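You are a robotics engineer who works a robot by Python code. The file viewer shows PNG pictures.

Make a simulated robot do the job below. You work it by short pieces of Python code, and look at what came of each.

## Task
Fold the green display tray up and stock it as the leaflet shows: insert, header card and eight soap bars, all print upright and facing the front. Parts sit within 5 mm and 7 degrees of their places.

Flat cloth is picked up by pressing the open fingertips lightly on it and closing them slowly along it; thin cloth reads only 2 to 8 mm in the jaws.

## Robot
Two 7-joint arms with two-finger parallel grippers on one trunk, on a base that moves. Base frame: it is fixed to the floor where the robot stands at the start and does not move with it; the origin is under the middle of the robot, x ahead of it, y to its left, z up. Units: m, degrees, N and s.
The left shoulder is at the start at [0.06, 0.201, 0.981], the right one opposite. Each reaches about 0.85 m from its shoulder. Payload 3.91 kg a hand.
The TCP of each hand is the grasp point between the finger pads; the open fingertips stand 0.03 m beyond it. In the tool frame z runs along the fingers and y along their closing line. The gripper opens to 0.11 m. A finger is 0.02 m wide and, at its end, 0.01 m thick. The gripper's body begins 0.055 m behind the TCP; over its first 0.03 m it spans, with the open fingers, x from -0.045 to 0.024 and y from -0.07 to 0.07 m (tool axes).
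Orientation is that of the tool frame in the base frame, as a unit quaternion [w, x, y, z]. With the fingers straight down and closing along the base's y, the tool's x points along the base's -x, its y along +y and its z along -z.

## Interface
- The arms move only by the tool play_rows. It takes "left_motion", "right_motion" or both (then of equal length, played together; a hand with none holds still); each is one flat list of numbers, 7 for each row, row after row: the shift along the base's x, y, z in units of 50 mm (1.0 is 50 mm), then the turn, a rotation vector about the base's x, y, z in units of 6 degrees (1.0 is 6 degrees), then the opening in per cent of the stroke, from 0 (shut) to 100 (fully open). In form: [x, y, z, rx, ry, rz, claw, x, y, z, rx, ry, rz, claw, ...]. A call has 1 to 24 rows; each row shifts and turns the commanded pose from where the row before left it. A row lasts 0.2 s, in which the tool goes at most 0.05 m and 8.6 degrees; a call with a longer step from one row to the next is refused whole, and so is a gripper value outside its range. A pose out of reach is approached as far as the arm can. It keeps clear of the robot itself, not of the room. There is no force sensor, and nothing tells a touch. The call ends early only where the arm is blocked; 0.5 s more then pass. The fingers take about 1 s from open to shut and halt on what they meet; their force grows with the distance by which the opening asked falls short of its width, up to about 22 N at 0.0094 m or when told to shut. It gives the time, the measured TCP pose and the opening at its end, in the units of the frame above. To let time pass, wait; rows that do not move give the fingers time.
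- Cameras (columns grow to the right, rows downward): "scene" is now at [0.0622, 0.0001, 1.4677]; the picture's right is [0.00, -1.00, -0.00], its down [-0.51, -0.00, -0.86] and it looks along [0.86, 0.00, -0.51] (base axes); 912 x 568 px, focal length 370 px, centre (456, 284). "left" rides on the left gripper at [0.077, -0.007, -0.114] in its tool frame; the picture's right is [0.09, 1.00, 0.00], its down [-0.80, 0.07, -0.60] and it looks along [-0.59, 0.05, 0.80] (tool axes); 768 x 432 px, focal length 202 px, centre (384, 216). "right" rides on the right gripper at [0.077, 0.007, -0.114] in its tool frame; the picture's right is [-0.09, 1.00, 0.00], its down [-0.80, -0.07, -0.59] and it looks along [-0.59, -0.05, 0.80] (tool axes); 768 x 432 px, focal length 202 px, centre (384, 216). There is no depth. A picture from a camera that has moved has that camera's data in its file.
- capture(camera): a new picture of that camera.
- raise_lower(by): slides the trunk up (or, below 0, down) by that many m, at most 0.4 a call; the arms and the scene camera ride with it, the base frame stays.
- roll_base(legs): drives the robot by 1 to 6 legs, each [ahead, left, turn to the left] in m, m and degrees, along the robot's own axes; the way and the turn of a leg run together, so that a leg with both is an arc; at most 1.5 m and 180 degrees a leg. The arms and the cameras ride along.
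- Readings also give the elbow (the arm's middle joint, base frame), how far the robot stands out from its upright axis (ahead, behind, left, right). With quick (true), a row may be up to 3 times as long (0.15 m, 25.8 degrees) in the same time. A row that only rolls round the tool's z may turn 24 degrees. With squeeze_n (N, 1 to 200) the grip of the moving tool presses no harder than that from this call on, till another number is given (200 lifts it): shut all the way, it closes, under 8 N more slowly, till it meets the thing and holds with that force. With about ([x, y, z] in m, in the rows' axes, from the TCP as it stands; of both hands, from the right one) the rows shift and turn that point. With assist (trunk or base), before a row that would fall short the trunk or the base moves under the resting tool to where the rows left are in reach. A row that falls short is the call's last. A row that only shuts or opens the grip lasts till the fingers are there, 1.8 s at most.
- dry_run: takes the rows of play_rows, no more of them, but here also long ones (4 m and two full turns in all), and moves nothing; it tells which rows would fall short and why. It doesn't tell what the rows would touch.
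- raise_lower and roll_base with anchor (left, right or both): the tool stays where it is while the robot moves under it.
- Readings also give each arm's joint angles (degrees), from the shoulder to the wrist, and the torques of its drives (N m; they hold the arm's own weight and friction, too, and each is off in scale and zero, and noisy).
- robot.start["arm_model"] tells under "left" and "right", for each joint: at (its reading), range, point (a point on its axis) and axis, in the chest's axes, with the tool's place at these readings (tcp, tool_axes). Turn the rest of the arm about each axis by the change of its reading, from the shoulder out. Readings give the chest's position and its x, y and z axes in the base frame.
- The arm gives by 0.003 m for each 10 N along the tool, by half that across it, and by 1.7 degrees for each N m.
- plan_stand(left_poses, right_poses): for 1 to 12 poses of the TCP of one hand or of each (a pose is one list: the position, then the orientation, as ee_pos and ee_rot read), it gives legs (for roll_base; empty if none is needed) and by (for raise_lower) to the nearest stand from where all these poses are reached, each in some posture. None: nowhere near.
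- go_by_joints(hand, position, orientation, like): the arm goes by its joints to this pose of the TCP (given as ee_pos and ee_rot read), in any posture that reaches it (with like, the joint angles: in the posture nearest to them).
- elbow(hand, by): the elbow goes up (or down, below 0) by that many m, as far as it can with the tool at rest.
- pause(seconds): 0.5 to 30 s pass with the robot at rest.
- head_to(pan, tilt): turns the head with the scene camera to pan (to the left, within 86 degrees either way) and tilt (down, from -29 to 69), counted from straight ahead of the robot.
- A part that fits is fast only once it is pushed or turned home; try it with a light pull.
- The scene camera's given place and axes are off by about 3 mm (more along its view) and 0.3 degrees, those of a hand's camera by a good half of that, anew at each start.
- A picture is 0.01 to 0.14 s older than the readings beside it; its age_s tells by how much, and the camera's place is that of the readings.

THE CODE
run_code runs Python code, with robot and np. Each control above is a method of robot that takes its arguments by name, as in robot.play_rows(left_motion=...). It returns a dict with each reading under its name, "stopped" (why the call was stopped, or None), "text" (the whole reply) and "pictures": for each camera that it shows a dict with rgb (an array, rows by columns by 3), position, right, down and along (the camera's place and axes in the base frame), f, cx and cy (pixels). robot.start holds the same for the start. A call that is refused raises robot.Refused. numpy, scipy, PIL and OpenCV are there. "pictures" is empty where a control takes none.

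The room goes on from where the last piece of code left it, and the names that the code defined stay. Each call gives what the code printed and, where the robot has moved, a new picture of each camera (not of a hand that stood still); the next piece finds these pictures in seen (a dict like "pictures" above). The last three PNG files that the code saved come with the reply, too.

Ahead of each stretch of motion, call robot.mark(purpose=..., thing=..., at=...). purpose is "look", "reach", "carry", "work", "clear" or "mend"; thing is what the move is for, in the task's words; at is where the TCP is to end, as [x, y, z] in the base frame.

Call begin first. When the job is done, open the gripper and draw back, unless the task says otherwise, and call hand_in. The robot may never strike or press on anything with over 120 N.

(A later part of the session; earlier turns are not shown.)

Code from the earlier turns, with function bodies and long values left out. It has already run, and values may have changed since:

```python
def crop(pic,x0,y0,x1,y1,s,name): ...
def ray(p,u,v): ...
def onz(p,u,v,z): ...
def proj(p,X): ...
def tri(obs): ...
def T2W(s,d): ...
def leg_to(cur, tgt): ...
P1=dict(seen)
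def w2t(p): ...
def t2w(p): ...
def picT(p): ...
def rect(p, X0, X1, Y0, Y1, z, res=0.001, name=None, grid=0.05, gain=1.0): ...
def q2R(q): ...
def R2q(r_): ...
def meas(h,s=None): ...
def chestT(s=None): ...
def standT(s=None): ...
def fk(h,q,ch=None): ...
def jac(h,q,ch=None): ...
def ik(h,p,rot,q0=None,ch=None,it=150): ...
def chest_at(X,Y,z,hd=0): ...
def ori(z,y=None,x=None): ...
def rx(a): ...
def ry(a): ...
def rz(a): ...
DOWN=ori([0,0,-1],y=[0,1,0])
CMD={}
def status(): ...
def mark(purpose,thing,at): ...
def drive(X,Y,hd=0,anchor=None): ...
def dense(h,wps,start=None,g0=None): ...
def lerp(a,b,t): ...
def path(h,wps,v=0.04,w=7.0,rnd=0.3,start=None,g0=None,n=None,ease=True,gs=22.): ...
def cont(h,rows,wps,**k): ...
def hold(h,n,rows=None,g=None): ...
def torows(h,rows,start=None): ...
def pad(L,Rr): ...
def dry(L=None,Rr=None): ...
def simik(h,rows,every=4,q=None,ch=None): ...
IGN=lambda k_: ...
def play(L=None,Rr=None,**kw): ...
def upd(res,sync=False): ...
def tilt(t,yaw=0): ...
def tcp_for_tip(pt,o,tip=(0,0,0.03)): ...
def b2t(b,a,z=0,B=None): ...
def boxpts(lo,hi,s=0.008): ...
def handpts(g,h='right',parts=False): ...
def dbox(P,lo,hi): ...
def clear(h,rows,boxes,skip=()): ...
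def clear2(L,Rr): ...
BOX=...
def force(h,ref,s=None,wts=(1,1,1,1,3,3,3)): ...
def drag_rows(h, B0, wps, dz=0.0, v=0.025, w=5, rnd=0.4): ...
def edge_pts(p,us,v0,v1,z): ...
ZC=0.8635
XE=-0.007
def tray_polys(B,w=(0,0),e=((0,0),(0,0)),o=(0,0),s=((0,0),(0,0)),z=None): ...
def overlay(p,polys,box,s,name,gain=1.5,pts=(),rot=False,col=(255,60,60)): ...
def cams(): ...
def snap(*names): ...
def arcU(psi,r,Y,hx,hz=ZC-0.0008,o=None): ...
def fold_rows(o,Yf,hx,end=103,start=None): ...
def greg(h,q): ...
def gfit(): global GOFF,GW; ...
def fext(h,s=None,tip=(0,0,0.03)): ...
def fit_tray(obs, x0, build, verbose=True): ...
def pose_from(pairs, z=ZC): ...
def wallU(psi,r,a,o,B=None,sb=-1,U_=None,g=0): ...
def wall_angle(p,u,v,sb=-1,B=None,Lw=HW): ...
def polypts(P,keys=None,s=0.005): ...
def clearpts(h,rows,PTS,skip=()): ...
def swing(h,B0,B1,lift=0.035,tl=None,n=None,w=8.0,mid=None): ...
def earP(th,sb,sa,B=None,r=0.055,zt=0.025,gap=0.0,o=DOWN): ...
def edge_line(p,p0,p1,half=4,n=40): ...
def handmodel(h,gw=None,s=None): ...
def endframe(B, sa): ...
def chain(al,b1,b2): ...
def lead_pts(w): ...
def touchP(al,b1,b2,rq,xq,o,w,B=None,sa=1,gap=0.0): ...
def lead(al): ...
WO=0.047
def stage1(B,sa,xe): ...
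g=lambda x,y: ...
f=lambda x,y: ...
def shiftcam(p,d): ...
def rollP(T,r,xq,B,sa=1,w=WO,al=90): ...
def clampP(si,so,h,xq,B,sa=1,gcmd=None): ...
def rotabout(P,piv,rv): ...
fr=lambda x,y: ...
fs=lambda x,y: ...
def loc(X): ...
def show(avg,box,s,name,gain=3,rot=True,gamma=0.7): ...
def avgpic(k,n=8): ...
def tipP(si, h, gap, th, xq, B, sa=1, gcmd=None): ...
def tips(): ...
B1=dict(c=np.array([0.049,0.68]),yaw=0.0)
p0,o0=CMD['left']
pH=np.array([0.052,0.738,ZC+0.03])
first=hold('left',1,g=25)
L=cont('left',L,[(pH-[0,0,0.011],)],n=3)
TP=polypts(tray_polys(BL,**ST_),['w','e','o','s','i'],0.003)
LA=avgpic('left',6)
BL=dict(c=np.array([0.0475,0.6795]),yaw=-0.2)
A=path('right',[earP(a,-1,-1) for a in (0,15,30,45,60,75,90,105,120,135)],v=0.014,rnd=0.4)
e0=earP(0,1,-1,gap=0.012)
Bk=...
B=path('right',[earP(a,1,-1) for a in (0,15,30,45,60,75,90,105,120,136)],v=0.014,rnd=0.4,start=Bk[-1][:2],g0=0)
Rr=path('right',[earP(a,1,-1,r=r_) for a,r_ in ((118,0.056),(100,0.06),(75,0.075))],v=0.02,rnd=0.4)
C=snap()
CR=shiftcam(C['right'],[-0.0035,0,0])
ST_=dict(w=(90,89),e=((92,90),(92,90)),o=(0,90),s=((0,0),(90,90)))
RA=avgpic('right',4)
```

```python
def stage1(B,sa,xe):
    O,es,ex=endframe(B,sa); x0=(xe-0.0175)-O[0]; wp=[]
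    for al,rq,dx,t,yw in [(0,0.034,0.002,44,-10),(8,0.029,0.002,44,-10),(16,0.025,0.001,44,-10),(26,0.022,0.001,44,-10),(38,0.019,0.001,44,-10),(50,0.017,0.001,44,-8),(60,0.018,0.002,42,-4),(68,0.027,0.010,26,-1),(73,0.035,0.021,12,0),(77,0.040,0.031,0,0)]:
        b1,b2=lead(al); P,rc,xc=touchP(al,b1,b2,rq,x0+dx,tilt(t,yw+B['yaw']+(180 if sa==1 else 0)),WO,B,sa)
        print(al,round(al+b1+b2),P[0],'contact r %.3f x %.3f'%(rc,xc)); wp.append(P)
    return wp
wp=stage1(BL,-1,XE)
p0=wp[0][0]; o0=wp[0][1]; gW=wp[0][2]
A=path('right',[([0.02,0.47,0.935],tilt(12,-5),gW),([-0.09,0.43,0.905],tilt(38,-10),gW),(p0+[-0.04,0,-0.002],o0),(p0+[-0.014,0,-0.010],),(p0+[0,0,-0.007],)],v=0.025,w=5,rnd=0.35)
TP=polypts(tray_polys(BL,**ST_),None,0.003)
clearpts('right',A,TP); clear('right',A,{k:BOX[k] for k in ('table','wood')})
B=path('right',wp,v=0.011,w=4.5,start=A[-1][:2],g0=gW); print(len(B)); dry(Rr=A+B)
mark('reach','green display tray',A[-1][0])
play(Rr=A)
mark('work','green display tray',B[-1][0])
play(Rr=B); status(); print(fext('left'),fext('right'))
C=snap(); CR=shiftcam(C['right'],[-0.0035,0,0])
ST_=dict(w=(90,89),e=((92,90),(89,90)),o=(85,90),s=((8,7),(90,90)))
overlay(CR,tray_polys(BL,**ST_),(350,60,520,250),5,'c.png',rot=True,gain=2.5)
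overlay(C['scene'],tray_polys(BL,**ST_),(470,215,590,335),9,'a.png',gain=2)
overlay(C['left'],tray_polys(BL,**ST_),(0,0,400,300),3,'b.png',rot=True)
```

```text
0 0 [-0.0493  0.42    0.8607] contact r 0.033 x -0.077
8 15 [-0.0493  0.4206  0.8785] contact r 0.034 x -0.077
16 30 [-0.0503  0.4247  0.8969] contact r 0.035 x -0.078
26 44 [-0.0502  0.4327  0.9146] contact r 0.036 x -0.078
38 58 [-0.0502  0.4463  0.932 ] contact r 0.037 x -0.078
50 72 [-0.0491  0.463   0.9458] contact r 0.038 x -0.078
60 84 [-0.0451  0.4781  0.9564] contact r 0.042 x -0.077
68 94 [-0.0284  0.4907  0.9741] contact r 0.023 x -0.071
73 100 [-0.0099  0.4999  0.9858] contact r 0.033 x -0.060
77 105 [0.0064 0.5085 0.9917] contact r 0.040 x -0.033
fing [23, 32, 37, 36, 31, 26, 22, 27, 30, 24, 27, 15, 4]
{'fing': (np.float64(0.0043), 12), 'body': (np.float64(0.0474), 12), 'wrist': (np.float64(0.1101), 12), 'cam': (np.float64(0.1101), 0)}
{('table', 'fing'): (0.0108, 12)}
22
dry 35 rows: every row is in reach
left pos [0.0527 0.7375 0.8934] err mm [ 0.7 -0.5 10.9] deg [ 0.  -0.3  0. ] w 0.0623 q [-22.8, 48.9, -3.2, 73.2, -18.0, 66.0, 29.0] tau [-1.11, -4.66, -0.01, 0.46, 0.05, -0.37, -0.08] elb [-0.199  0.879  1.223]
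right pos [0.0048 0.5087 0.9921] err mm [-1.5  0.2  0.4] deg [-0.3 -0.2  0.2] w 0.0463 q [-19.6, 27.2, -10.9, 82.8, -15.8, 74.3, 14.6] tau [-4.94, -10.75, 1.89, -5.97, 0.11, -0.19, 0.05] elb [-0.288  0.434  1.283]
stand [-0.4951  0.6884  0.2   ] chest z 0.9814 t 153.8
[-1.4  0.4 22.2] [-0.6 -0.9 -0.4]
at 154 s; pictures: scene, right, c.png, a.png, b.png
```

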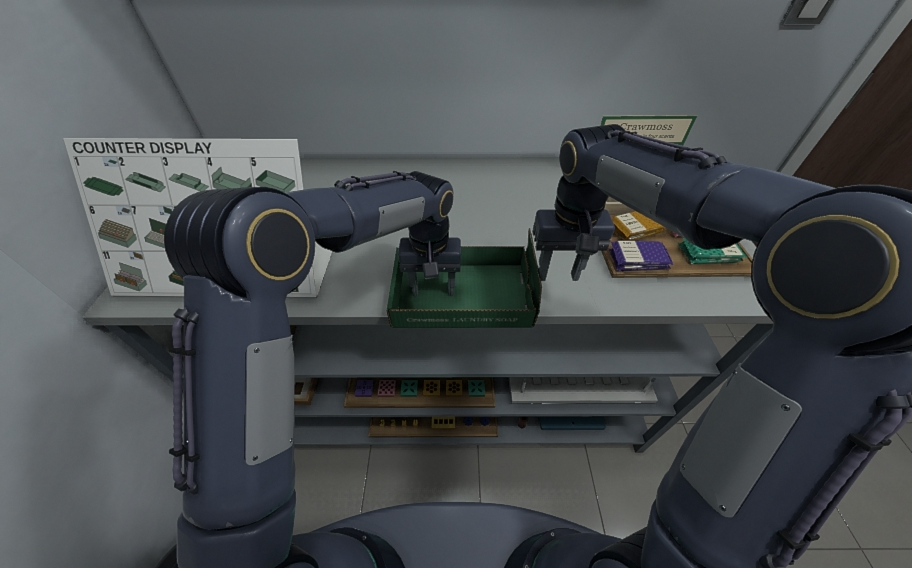

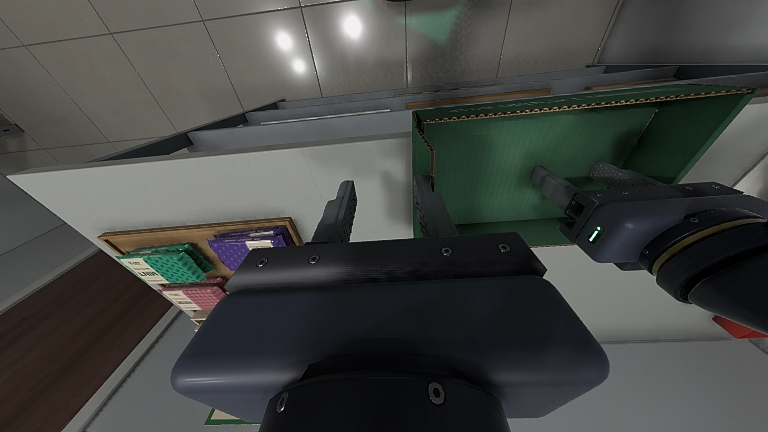

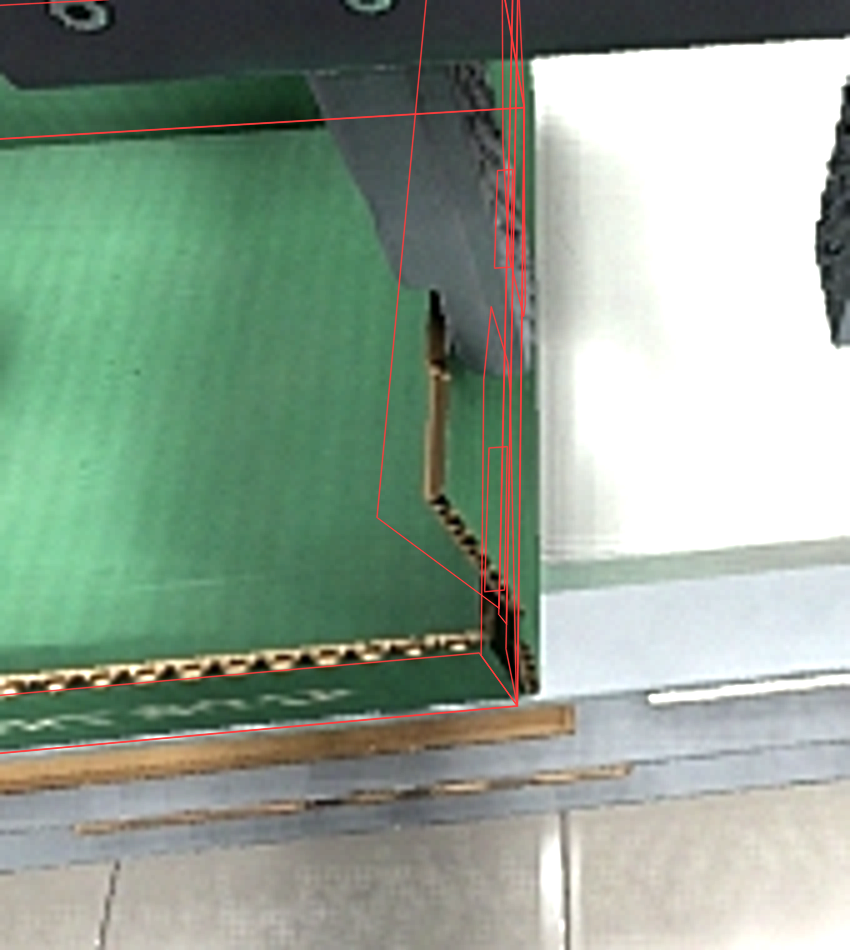

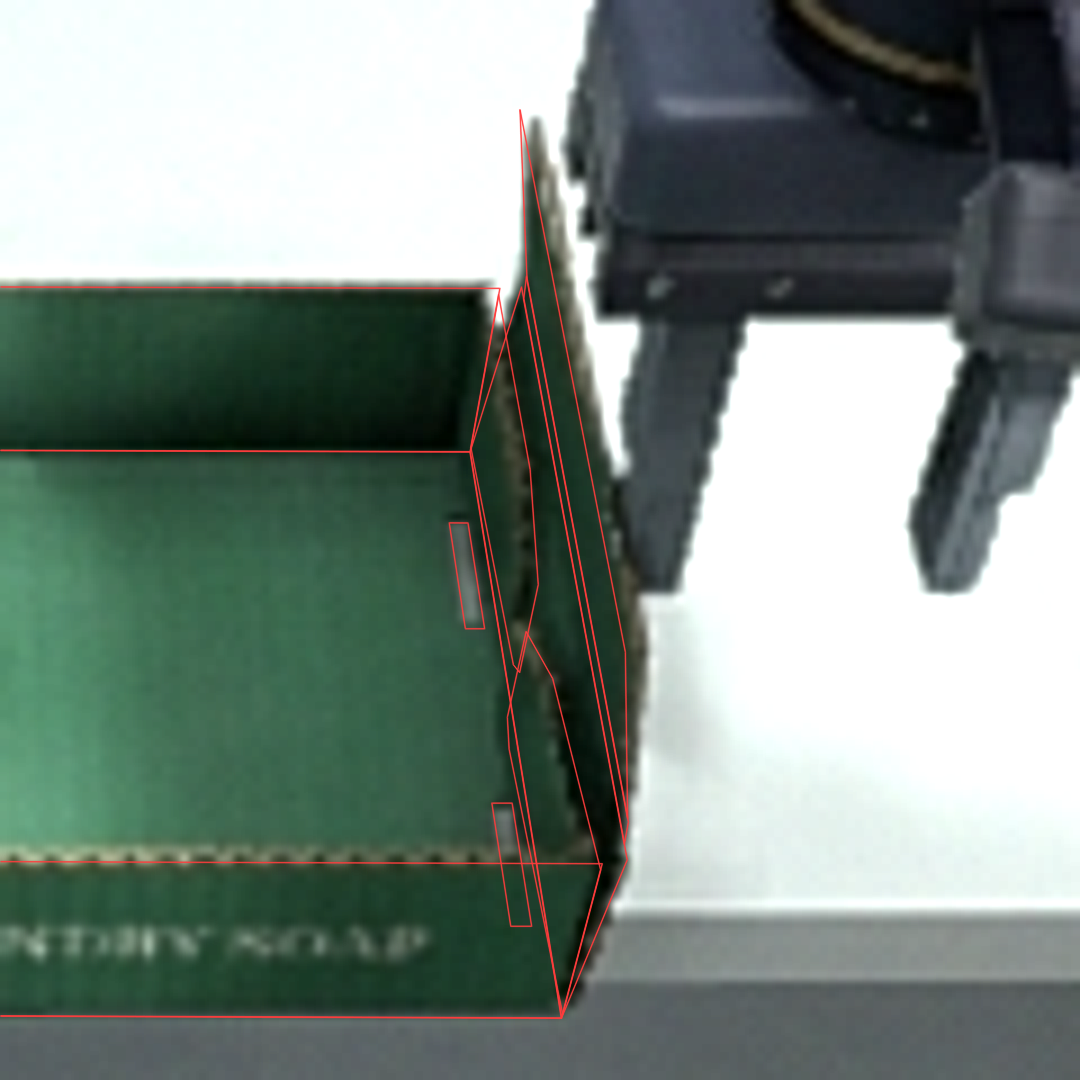

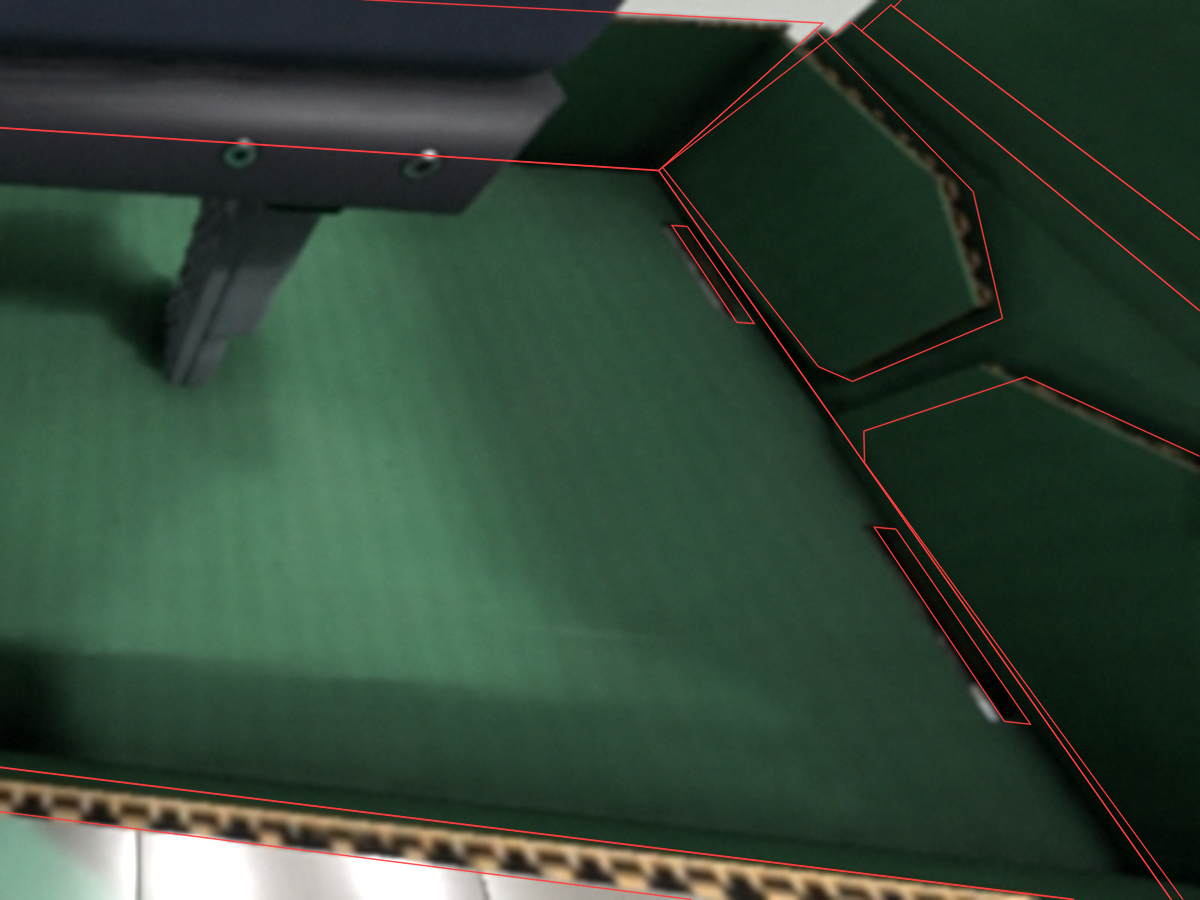

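```python
O,es,ex=endframe(BL,-1)
A=path('right',[rollP(T,0.040,-0.041,BL,sa=-1) for T in (115,125,135,145,155,167)]+[tipP(si,h,g_,th,-0.041,BL,sa=-1) for si,h,g_,th in [(0.037,0.055,0.047,0),(0.037,0.043,0.046,2),(0.0365,0.030,0.045,4),(0.031,0.015,0.040,6),(0.0225,0.009,0.031,6)]],v=0.0068,w=2,gs=4)
print(len(A)); clear2(None,A)
mark('work','green display tray',tipP(0.004,0.012,0.012,6,-0.041,BL,sa=-1)[0])
play(Rr=A); status(); print(fext('left'),fext('right')); tips()
C=snap('right','left'); show(C['right']['rgb'].astype(float),(335,120,435,220),10,'a.png',gain=3)
show(C['left']['rgb'].astype(float),(0,0,300,260),4,'b.png',gain=2.5)
```

```text
20
hand-hand (0.0331, 16, array([ 0.024, -0.07 , -0.085]), array([-0.022,  0.07 , -0.062]))
left pos [0.0527 0.7375 0.8934] err mm [ 0.7 -0.5 10.9] deg [-0.1 -0.3  0.2] w 0.0622 q [-22.9, 48.9, -3.2, 73.1, -18.0, 66.0, 29.0] tau [-0.74, -4.69, -0.15, 0.55, -0.03, -0.23, -0.04] elb [-0.201  0.873  1.226]
right pos [0.006  0.5573 0.904 ] err mm [-0.   2.5  0.8] deg [ 0.3 -0.4  0.2] w 0.032 q [-24.4, 37.1, -12.3, 89.1, -20.2, 62.2, 25.0] tau [-3.59, -11.53, 0.36, -4.49, -0.4, 0.31, -0.01] elb [-0.249  0.477  1.263]
stand [-0.4951  0.6884  0.3   ] chest z 0.9813 t 158.2
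[-1.2 -0.2 22.2] [0.4 2.  1.6]
tips [-40.9  25.6   9.9] [-40.8  -6.2  13. ]
at 158 s; pictures: scene, right, a.png, b.png
```

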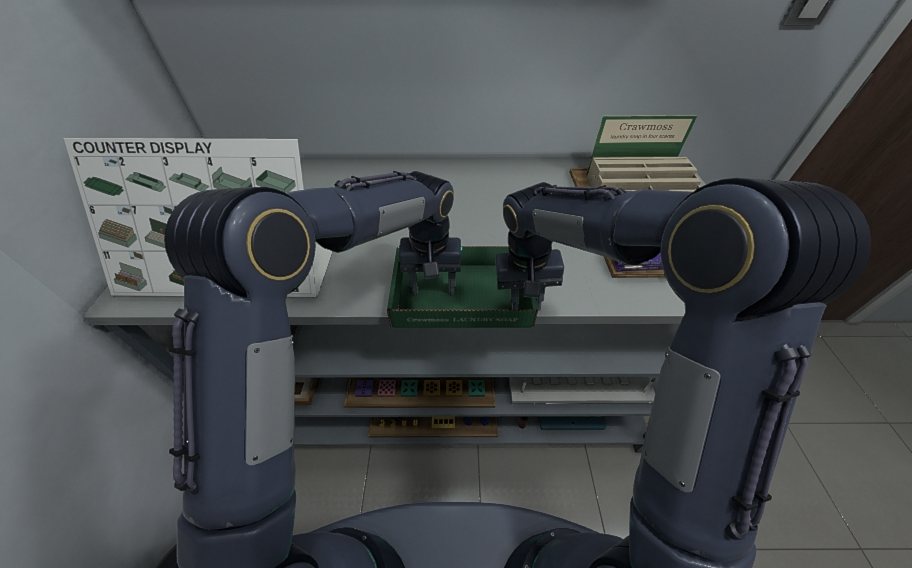

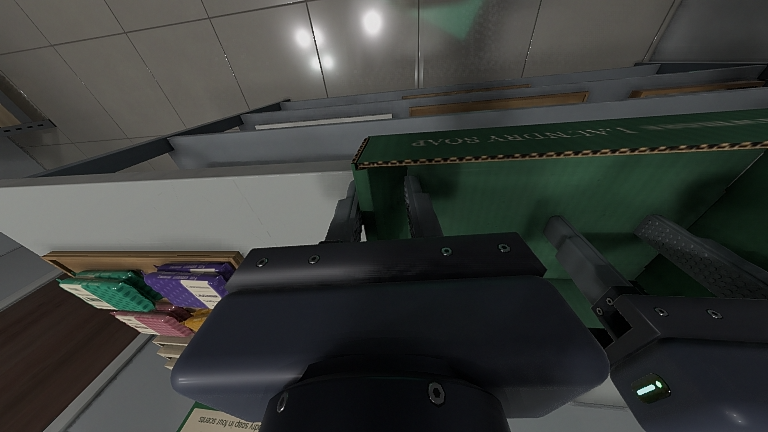

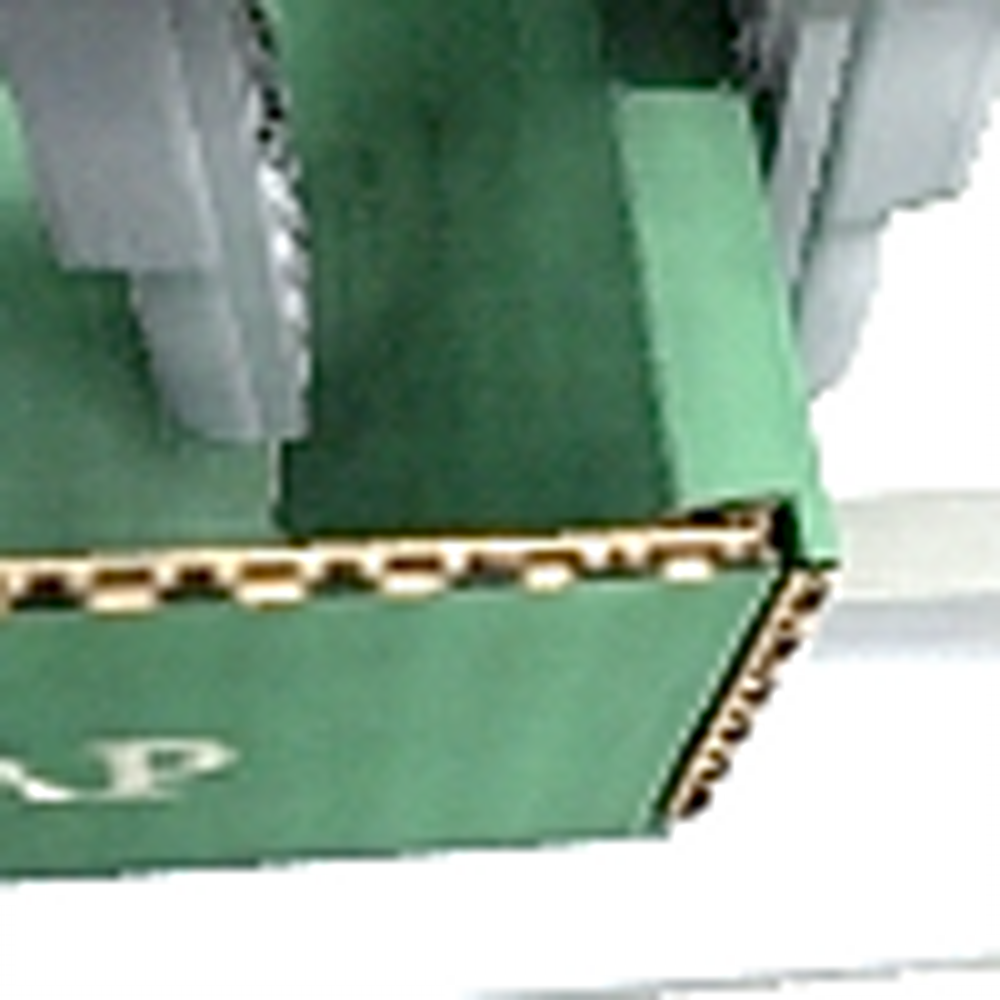

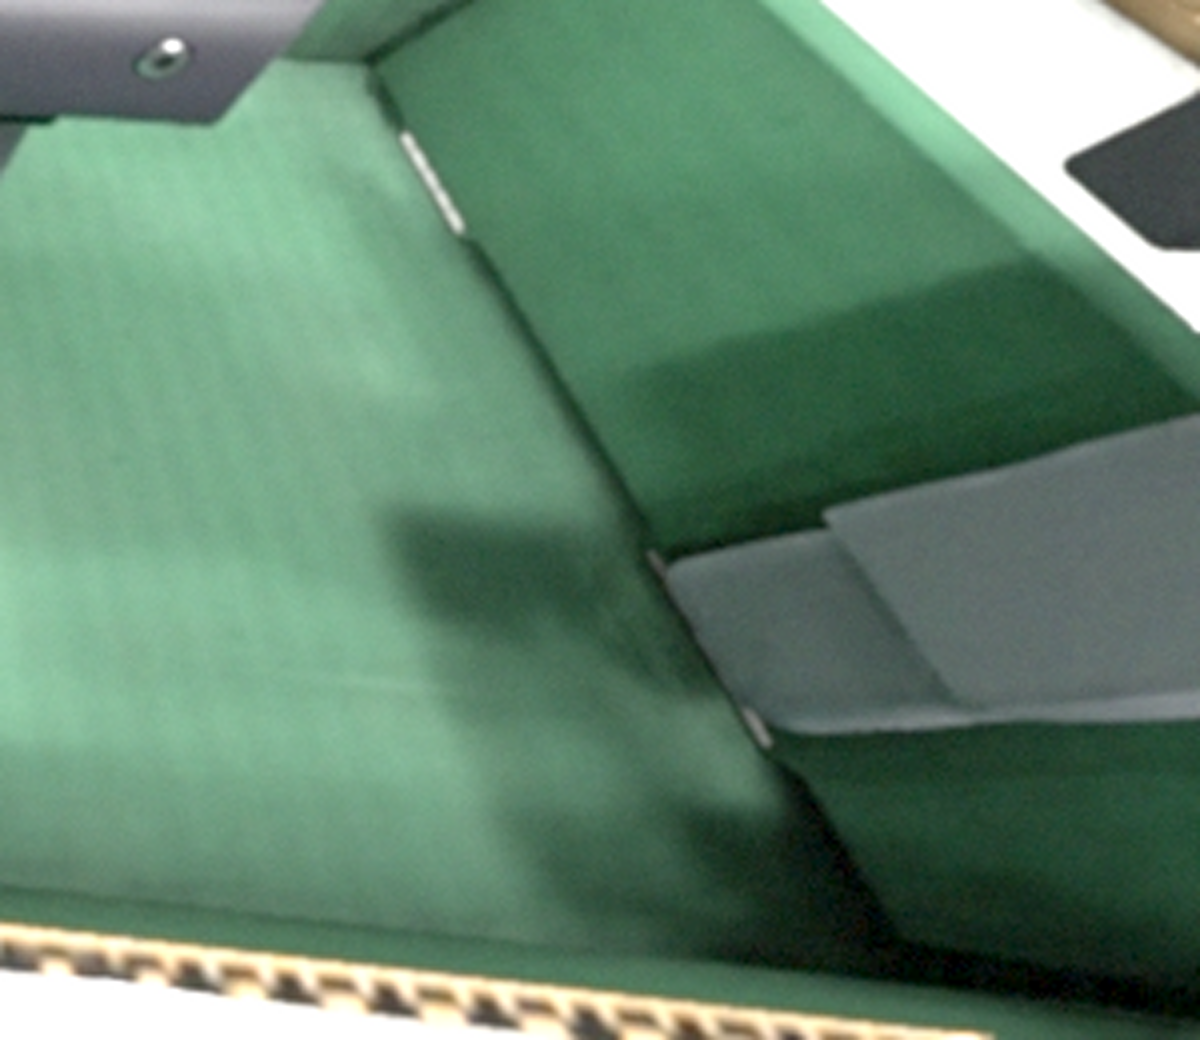

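```python
P=tipP(0.004,0.012,0.012,6,-0.041,BL,sa=-1,gcmd=0)
Rr=path('right',[P],n=5); Rr=hold('right',3,Rr)
play(Rr=Rr); status(); print(fext('left'),fext('right')); tips()
C=snap('right','left'); show(C['right']['rgb'].astype(float),(335,120,435,220),10,'a.png',gain=3)
LA=avgpic('left',4); show(LA['rgb'],(0,0,300,260),4,'b.png',gain=2.5)
```

```text
left pos [0.0527 0.7375 0.8934] err mm [ 0.7 -0.5 10.9] deg [ 0.1 -0.3  0. ] w 0.0621 q [-22.9, 48.9, -3.2, 73.2, -18.0, 65.9, 29.0] tau [-0.73, -4.7, 0.05, 0.46, 0.13, -0.24, -0.1] elb [-0.201  0.873  1.226]
right pos [0.0049 0.5488 0.9052] err mm [-1.1  3.   0. ] deg [ 1.  -0.4  0.1] w 0.0112 q [-23.2, 36.0, -12.2, 89.6, -19.7, 61.9, 23.5] tau [-3.54, -11.16, 0.01, -4.26, -0.78, 0.67, 0.1] elb [-0.252  0.469  1.263]
stand [-0.4951  0.6884  0.2   ] chest z 0.9814 t 159.8
[-1.   0.2 22.1] [1.2 3.4 1.4]
tips [-41.9   7.1  12.1] [-41.9  -4.   13.1]
at 160 s; pictures: scene, right, a.png, b.png
```

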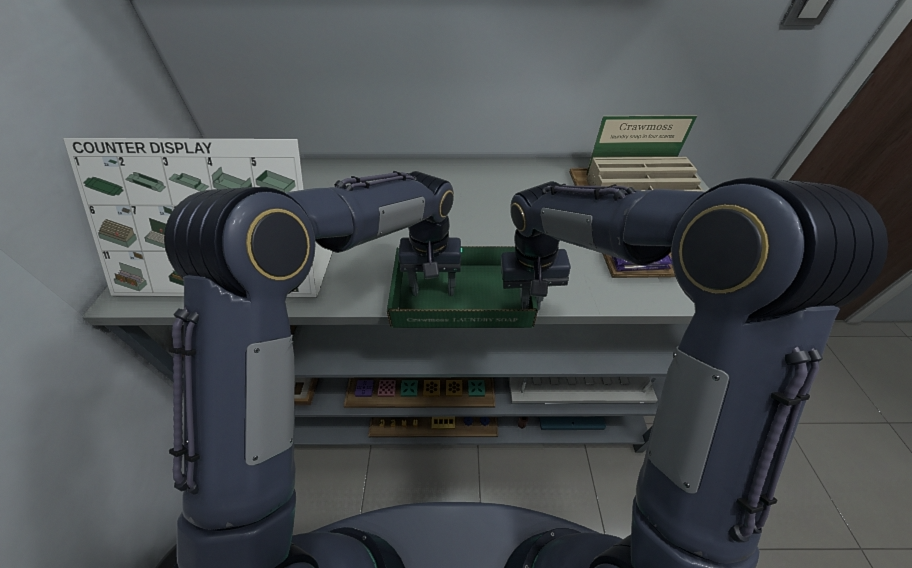

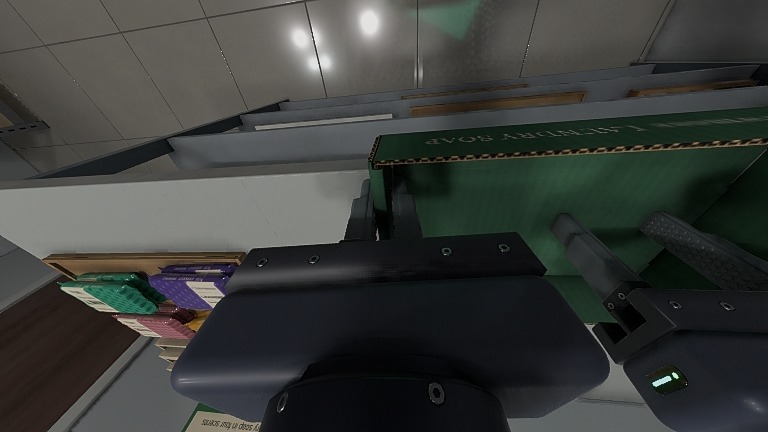

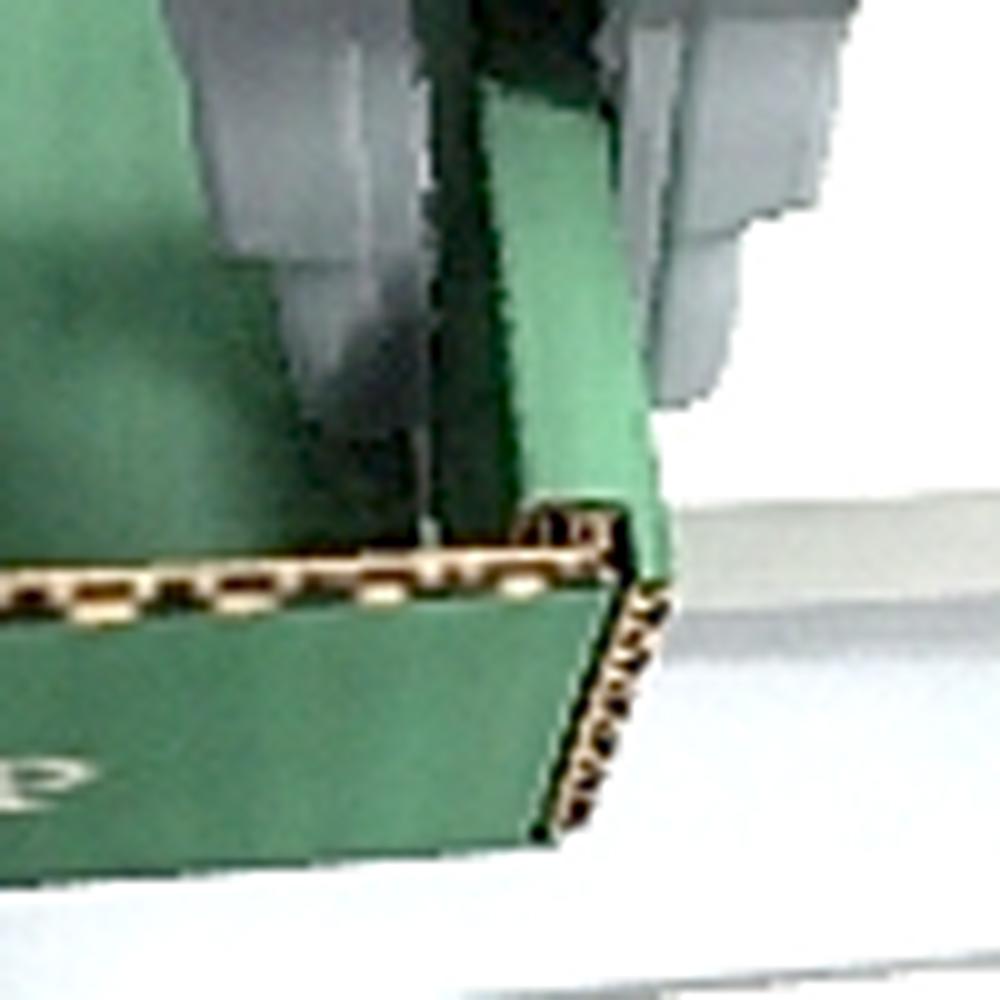

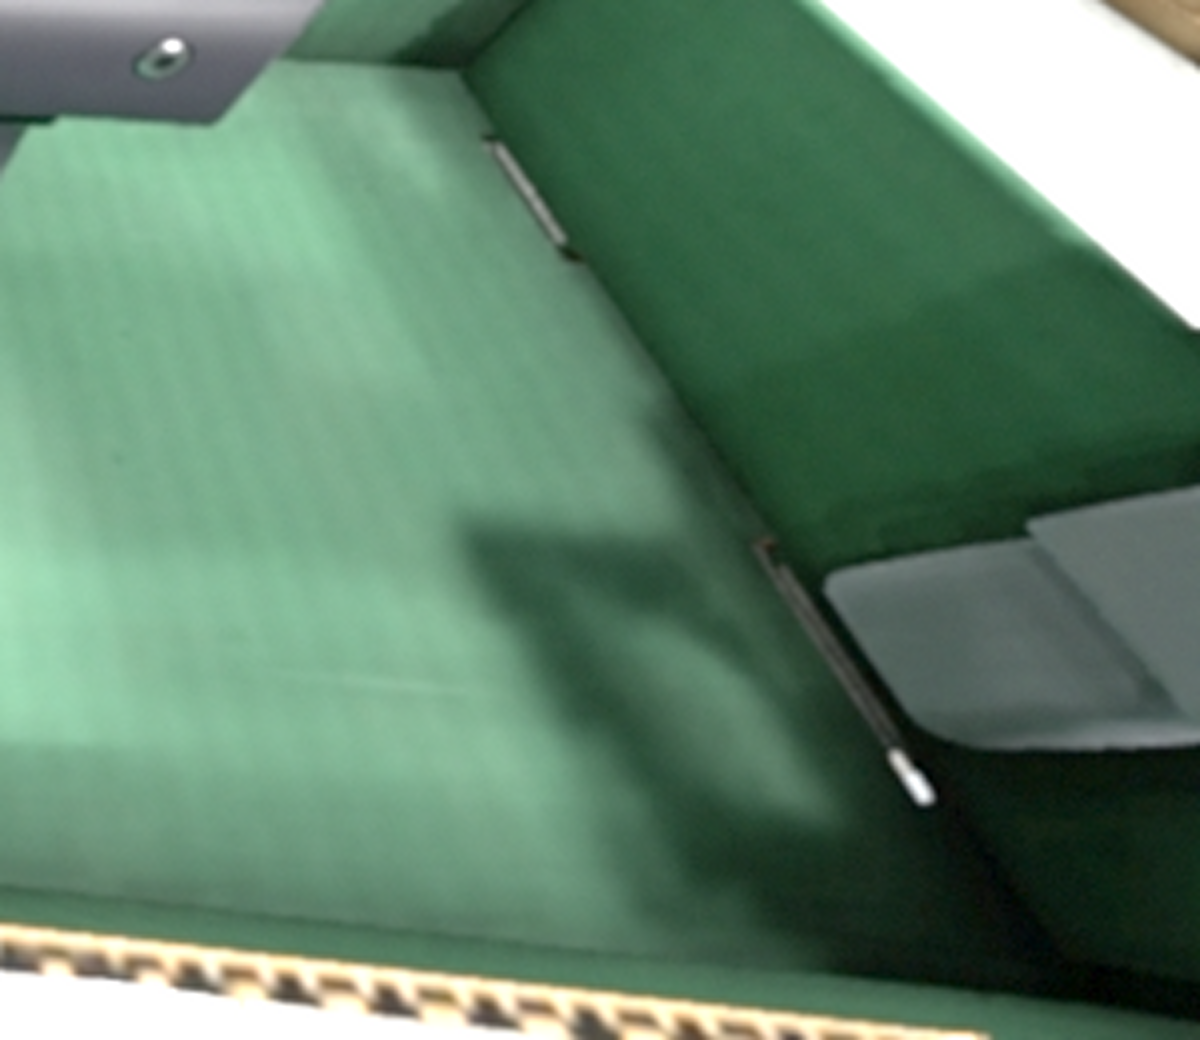

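```python
p,o=CMD['right']
Rr=[(p+[0,0,-0.001],o,4),(p+[0,0,-0.002],o,7),(p+[0,0,-0.002],o,9),(p+[0,0.001,-0.002],o,12),(p+[0,0.002,-0.002],o,16),(p+[0,0.003,-0.002],o,24),(p+[0,0.003,-0.002],o,28)]
Rr=cont('right',Rr,[(p+[0,0.003,0]+o.apply([0,0,-0.06]),o,28),([0.0,0.46,1.02],DOWN,40),([0.02,0.36,1.06],DOWN,40)],v=0.03)
mark('clear','green display tray',Rr[-1][0])
play(Rr=Rr); status()
C=snap(); LA=avgpic('left',4); show(LA['rgb'],(0,0,300,260),4,'b.png',gain=2.5)
crop(P1['left'],270,0,430,50,8,'a.png'); crop(P1['right'],360,0,520,50,8,'c.png')
```

```text
left pos [0.0527 0.7375 0.8934] err mm [ 0.7 -0.5 10.9] deg [ 0.1 -0.3  0. ] w 0.0621 q [-22.8, 48.9, -3.2, 73.2, -18.0, 65.9, 28.9] tau [-1.49, -4.03, 0.42, 0.43, 0.19, -0.3, -0.03] elb [-0.202  0.877  1.221]
right pos [0.0186 0.3591 1.0591] err mm [-1.4 -0.9 -0.9] deg [0.  0.  0.2] w 0.044 q [-6.0, 24.8, -14.6, 65.0, -13.8, 88.3, -7.1] tau [-4.9, -10.94, 1.25, -6.26, -0.12, -0.07, 0.07] elb [-0.292  0.4    1.273]
stand [-0.4951  0.6884  0.2   ] chest z 0.9813 t 164.6
at 165 s; pictures: scene, right, b.png, a.png, c.png
```

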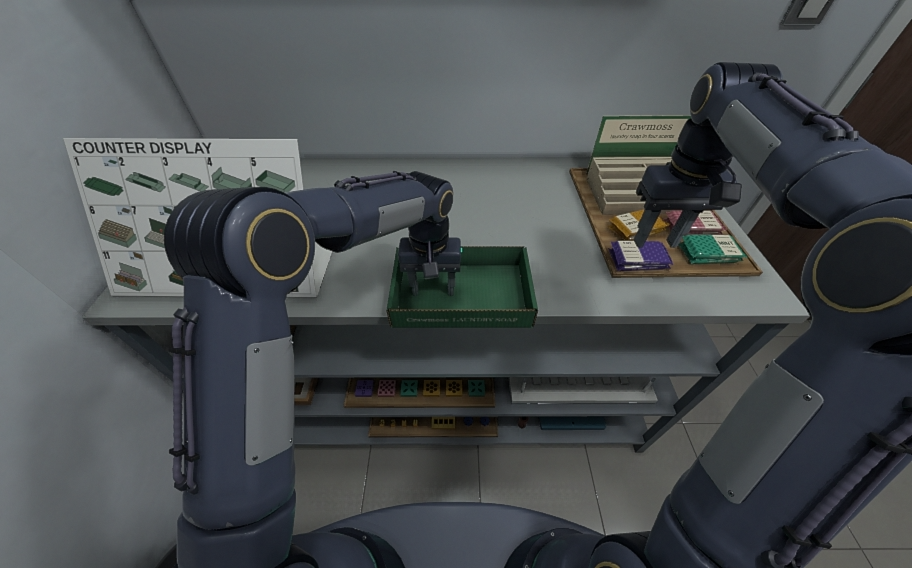

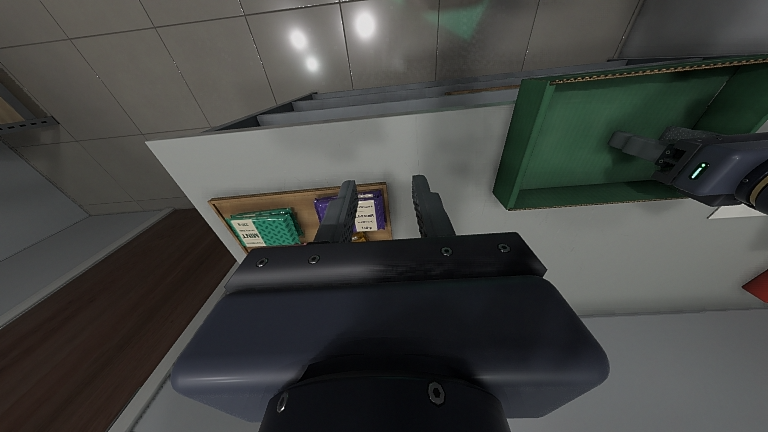

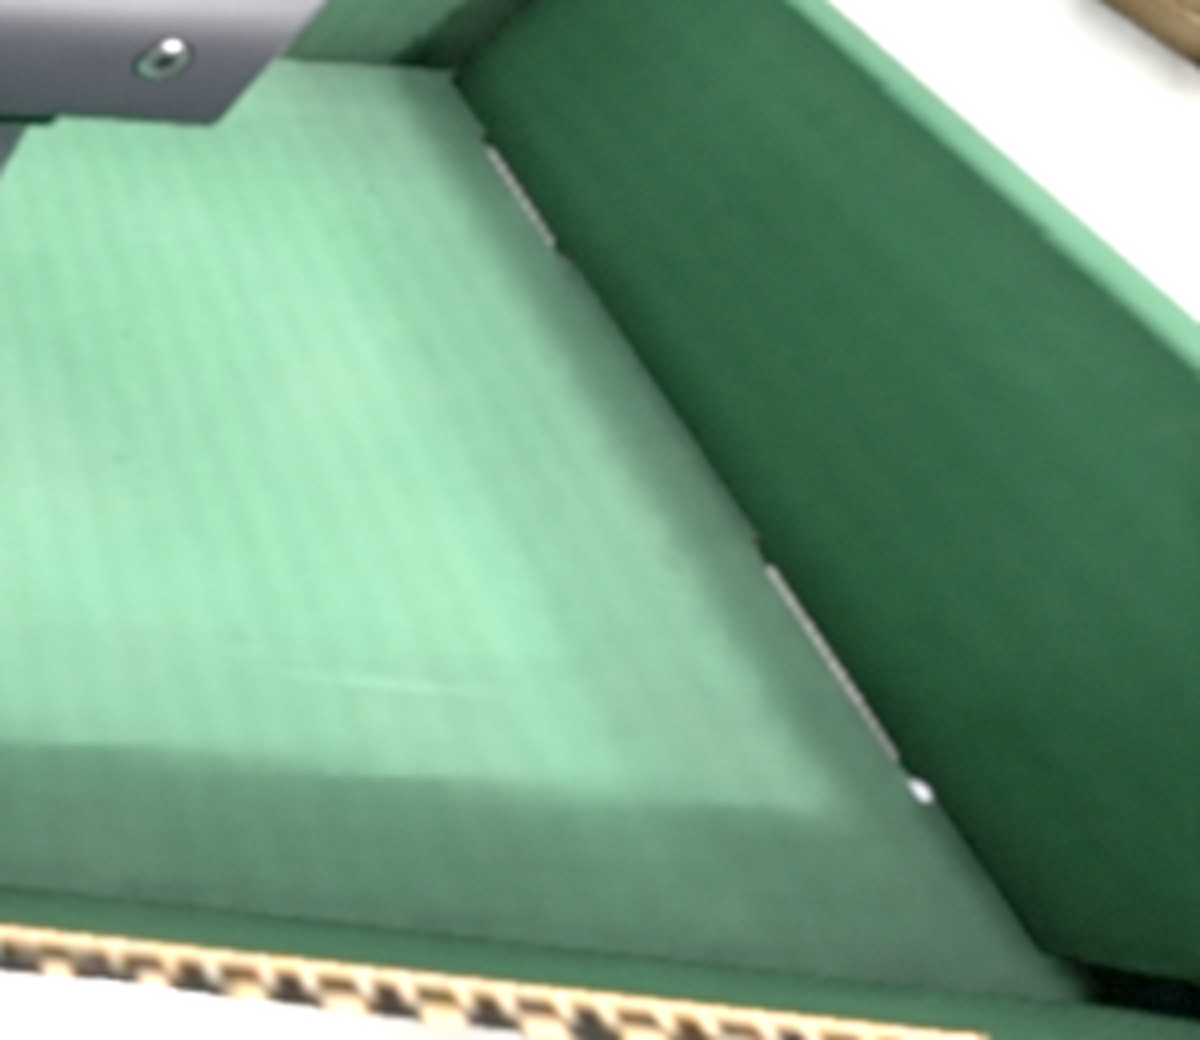

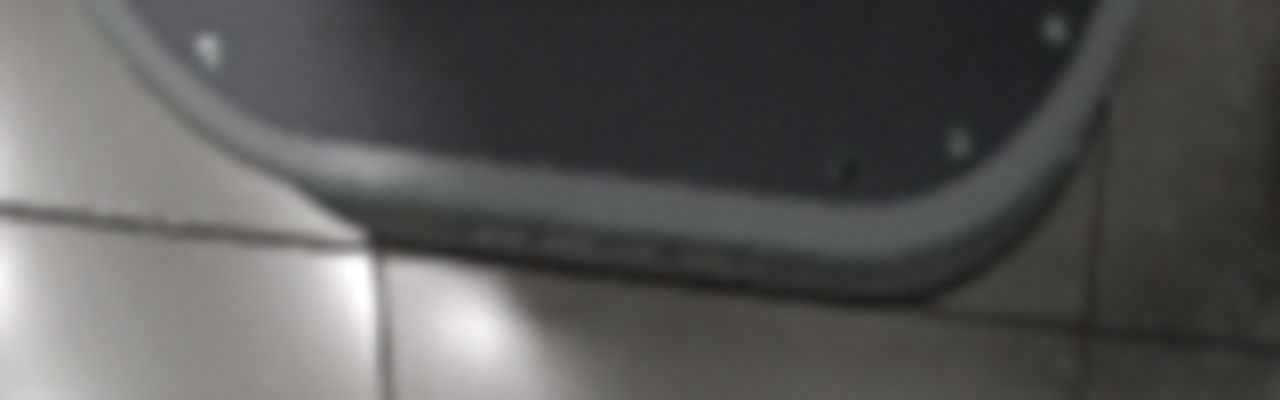

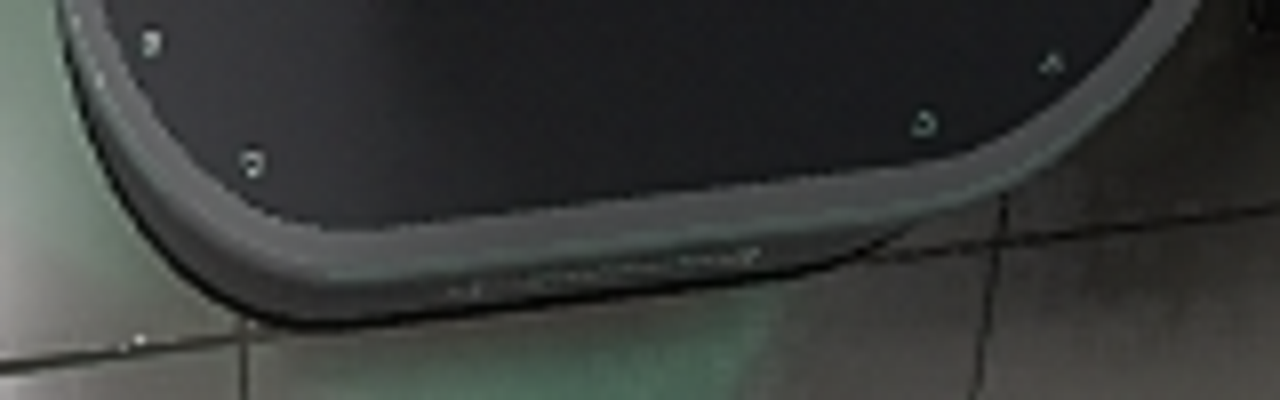

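```python
status()
import inspect
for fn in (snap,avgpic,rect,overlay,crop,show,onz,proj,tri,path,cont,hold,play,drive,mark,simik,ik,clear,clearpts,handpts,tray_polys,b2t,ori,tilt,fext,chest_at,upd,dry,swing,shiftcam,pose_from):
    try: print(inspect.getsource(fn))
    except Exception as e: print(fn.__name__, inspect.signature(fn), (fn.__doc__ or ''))
```

```text
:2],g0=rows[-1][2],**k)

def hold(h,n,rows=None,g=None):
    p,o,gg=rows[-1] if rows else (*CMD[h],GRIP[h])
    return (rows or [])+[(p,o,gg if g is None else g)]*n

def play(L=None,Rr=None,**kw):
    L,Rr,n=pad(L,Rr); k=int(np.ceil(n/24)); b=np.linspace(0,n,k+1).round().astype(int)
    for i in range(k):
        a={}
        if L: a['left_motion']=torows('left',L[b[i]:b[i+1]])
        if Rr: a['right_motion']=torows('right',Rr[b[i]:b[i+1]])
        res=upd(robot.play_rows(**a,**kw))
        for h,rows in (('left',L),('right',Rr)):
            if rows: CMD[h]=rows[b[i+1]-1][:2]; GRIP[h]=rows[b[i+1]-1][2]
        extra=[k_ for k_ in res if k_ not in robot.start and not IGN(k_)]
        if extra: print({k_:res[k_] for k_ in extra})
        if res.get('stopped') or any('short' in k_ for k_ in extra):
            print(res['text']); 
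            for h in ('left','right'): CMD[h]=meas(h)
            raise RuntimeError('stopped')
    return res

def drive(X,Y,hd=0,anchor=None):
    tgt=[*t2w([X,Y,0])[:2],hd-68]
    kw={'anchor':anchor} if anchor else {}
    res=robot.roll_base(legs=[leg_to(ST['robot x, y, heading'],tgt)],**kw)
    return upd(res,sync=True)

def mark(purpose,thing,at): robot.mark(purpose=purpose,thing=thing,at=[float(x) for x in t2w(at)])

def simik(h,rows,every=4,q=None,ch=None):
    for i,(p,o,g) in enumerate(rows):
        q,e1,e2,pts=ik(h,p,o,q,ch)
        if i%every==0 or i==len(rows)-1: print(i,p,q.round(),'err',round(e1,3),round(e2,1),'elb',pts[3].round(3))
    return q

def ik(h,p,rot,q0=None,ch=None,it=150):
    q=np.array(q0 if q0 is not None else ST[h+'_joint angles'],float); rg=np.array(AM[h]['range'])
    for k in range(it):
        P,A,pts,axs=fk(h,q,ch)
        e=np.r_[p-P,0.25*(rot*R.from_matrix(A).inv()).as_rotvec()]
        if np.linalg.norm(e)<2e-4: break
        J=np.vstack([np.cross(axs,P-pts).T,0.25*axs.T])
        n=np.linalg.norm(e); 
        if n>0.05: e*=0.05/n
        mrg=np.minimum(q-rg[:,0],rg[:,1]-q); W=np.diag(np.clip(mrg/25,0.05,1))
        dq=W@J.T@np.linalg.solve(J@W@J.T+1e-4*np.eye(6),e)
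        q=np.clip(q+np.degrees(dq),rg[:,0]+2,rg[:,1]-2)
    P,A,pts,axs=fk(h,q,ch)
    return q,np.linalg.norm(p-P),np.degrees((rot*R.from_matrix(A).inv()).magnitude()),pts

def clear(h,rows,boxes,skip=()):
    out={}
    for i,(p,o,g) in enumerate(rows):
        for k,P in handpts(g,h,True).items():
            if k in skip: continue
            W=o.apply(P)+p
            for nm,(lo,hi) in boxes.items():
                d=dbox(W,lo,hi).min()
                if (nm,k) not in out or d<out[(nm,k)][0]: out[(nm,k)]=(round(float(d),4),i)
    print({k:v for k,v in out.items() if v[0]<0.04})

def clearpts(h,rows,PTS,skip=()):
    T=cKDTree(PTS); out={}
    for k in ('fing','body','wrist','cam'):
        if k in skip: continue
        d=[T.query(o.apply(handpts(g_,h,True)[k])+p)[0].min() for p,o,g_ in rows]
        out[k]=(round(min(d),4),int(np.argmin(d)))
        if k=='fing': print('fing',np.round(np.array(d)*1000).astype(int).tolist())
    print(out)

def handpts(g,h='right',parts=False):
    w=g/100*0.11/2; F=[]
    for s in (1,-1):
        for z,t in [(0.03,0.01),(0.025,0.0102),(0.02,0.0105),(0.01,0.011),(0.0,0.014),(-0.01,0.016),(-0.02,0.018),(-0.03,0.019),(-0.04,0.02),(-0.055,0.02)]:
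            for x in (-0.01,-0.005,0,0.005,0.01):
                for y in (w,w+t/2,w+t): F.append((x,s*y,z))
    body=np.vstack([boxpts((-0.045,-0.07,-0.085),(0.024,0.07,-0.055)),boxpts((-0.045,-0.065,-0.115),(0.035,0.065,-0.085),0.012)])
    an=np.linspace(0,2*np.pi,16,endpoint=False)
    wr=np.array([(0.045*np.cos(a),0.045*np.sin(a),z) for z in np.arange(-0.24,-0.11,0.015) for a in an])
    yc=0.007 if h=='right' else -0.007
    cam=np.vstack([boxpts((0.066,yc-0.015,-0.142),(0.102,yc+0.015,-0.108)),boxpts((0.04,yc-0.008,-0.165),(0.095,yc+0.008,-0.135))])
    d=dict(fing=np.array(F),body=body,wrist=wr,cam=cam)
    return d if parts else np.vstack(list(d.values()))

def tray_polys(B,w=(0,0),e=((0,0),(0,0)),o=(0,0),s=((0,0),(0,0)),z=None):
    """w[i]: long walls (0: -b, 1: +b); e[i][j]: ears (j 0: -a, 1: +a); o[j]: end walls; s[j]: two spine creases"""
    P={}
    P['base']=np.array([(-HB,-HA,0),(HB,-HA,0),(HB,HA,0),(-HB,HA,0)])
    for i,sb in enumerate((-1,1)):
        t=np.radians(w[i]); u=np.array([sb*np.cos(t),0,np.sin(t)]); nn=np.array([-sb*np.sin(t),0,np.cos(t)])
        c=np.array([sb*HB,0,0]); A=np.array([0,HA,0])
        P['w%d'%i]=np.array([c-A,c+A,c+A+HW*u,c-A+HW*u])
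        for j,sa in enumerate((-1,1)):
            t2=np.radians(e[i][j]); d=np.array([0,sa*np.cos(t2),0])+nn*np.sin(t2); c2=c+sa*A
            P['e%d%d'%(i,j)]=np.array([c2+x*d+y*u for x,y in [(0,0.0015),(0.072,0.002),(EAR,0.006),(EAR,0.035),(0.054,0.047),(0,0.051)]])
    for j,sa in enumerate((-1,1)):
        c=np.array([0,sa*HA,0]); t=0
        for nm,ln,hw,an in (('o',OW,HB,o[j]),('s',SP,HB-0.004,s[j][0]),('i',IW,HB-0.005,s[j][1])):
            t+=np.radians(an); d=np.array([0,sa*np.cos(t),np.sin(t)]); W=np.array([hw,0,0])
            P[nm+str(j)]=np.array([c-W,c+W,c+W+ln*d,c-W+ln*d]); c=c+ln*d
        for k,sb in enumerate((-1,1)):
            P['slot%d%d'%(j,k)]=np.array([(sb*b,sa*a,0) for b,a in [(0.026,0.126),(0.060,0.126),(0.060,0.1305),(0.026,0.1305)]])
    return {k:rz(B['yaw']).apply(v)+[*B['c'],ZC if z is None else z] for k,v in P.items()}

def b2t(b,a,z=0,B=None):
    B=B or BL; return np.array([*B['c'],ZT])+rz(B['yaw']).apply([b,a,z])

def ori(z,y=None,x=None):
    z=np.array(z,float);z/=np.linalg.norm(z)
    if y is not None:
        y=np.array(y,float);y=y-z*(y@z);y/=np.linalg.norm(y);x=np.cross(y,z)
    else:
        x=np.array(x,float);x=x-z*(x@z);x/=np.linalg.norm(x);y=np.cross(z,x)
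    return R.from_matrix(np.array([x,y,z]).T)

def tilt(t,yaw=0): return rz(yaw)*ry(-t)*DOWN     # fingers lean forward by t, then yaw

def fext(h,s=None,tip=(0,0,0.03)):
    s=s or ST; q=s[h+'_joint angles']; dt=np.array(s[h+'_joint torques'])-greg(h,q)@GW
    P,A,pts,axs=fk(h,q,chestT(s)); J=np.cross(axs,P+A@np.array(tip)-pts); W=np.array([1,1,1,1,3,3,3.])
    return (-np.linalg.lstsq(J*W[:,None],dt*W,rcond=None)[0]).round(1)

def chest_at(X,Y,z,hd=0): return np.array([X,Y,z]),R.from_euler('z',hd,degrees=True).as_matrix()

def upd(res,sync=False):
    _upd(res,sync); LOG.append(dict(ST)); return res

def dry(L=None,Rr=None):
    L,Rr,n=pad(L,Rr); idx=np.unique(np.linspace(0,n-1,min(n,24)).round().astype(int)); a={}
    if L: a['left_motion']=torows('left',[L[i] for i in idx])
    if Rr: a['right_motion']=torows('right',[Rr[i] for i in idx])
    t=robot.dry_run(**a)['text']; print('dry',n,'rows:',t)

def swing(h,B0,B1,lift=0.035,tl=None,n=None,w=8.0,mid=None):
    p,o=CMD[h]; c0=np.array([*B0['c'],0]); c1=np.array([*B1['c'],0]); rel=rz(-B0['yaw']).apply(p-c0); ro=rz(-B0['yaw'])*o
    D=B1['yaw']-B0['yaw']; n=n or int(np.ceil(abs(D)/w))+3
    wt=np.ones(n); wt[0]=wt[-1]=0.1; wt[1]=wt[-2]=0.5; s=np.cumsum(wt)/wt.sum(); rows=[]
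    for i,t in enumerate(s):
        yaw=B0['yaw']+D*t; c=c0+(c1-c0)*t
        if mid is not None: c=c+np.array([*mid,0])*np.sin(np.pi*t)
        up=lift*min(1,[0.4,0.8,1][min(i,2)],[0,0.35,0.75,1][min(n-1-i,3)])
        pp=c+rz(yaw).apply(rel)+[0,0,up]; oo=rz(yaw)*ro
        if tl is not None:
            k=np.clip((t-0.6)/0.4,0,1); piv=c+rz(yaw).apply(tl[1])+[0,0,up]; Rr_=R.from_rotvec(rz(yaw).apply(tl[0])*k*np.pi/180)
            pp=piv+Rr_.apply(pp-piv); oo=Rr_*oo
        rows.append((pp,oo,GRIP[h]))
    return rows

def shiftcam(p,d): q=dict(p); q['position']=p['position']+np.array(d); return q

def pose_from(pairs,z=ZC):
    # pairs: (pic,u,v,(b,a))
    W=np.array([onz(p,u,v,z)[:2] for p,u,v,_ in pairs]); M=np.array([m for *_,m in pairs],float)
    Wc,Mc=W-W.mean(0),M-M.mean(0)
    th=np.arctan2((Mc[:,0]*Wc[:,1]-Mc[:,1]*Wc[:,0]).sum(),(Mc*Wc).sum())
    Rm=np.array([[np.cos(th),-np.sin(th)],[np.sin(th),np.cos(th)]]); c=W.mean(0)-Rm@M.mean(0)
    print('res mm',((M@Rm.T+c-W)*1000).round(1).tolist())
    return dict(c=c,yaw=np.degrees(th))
at 165 s; pictures: none, as the robot has not moved
```

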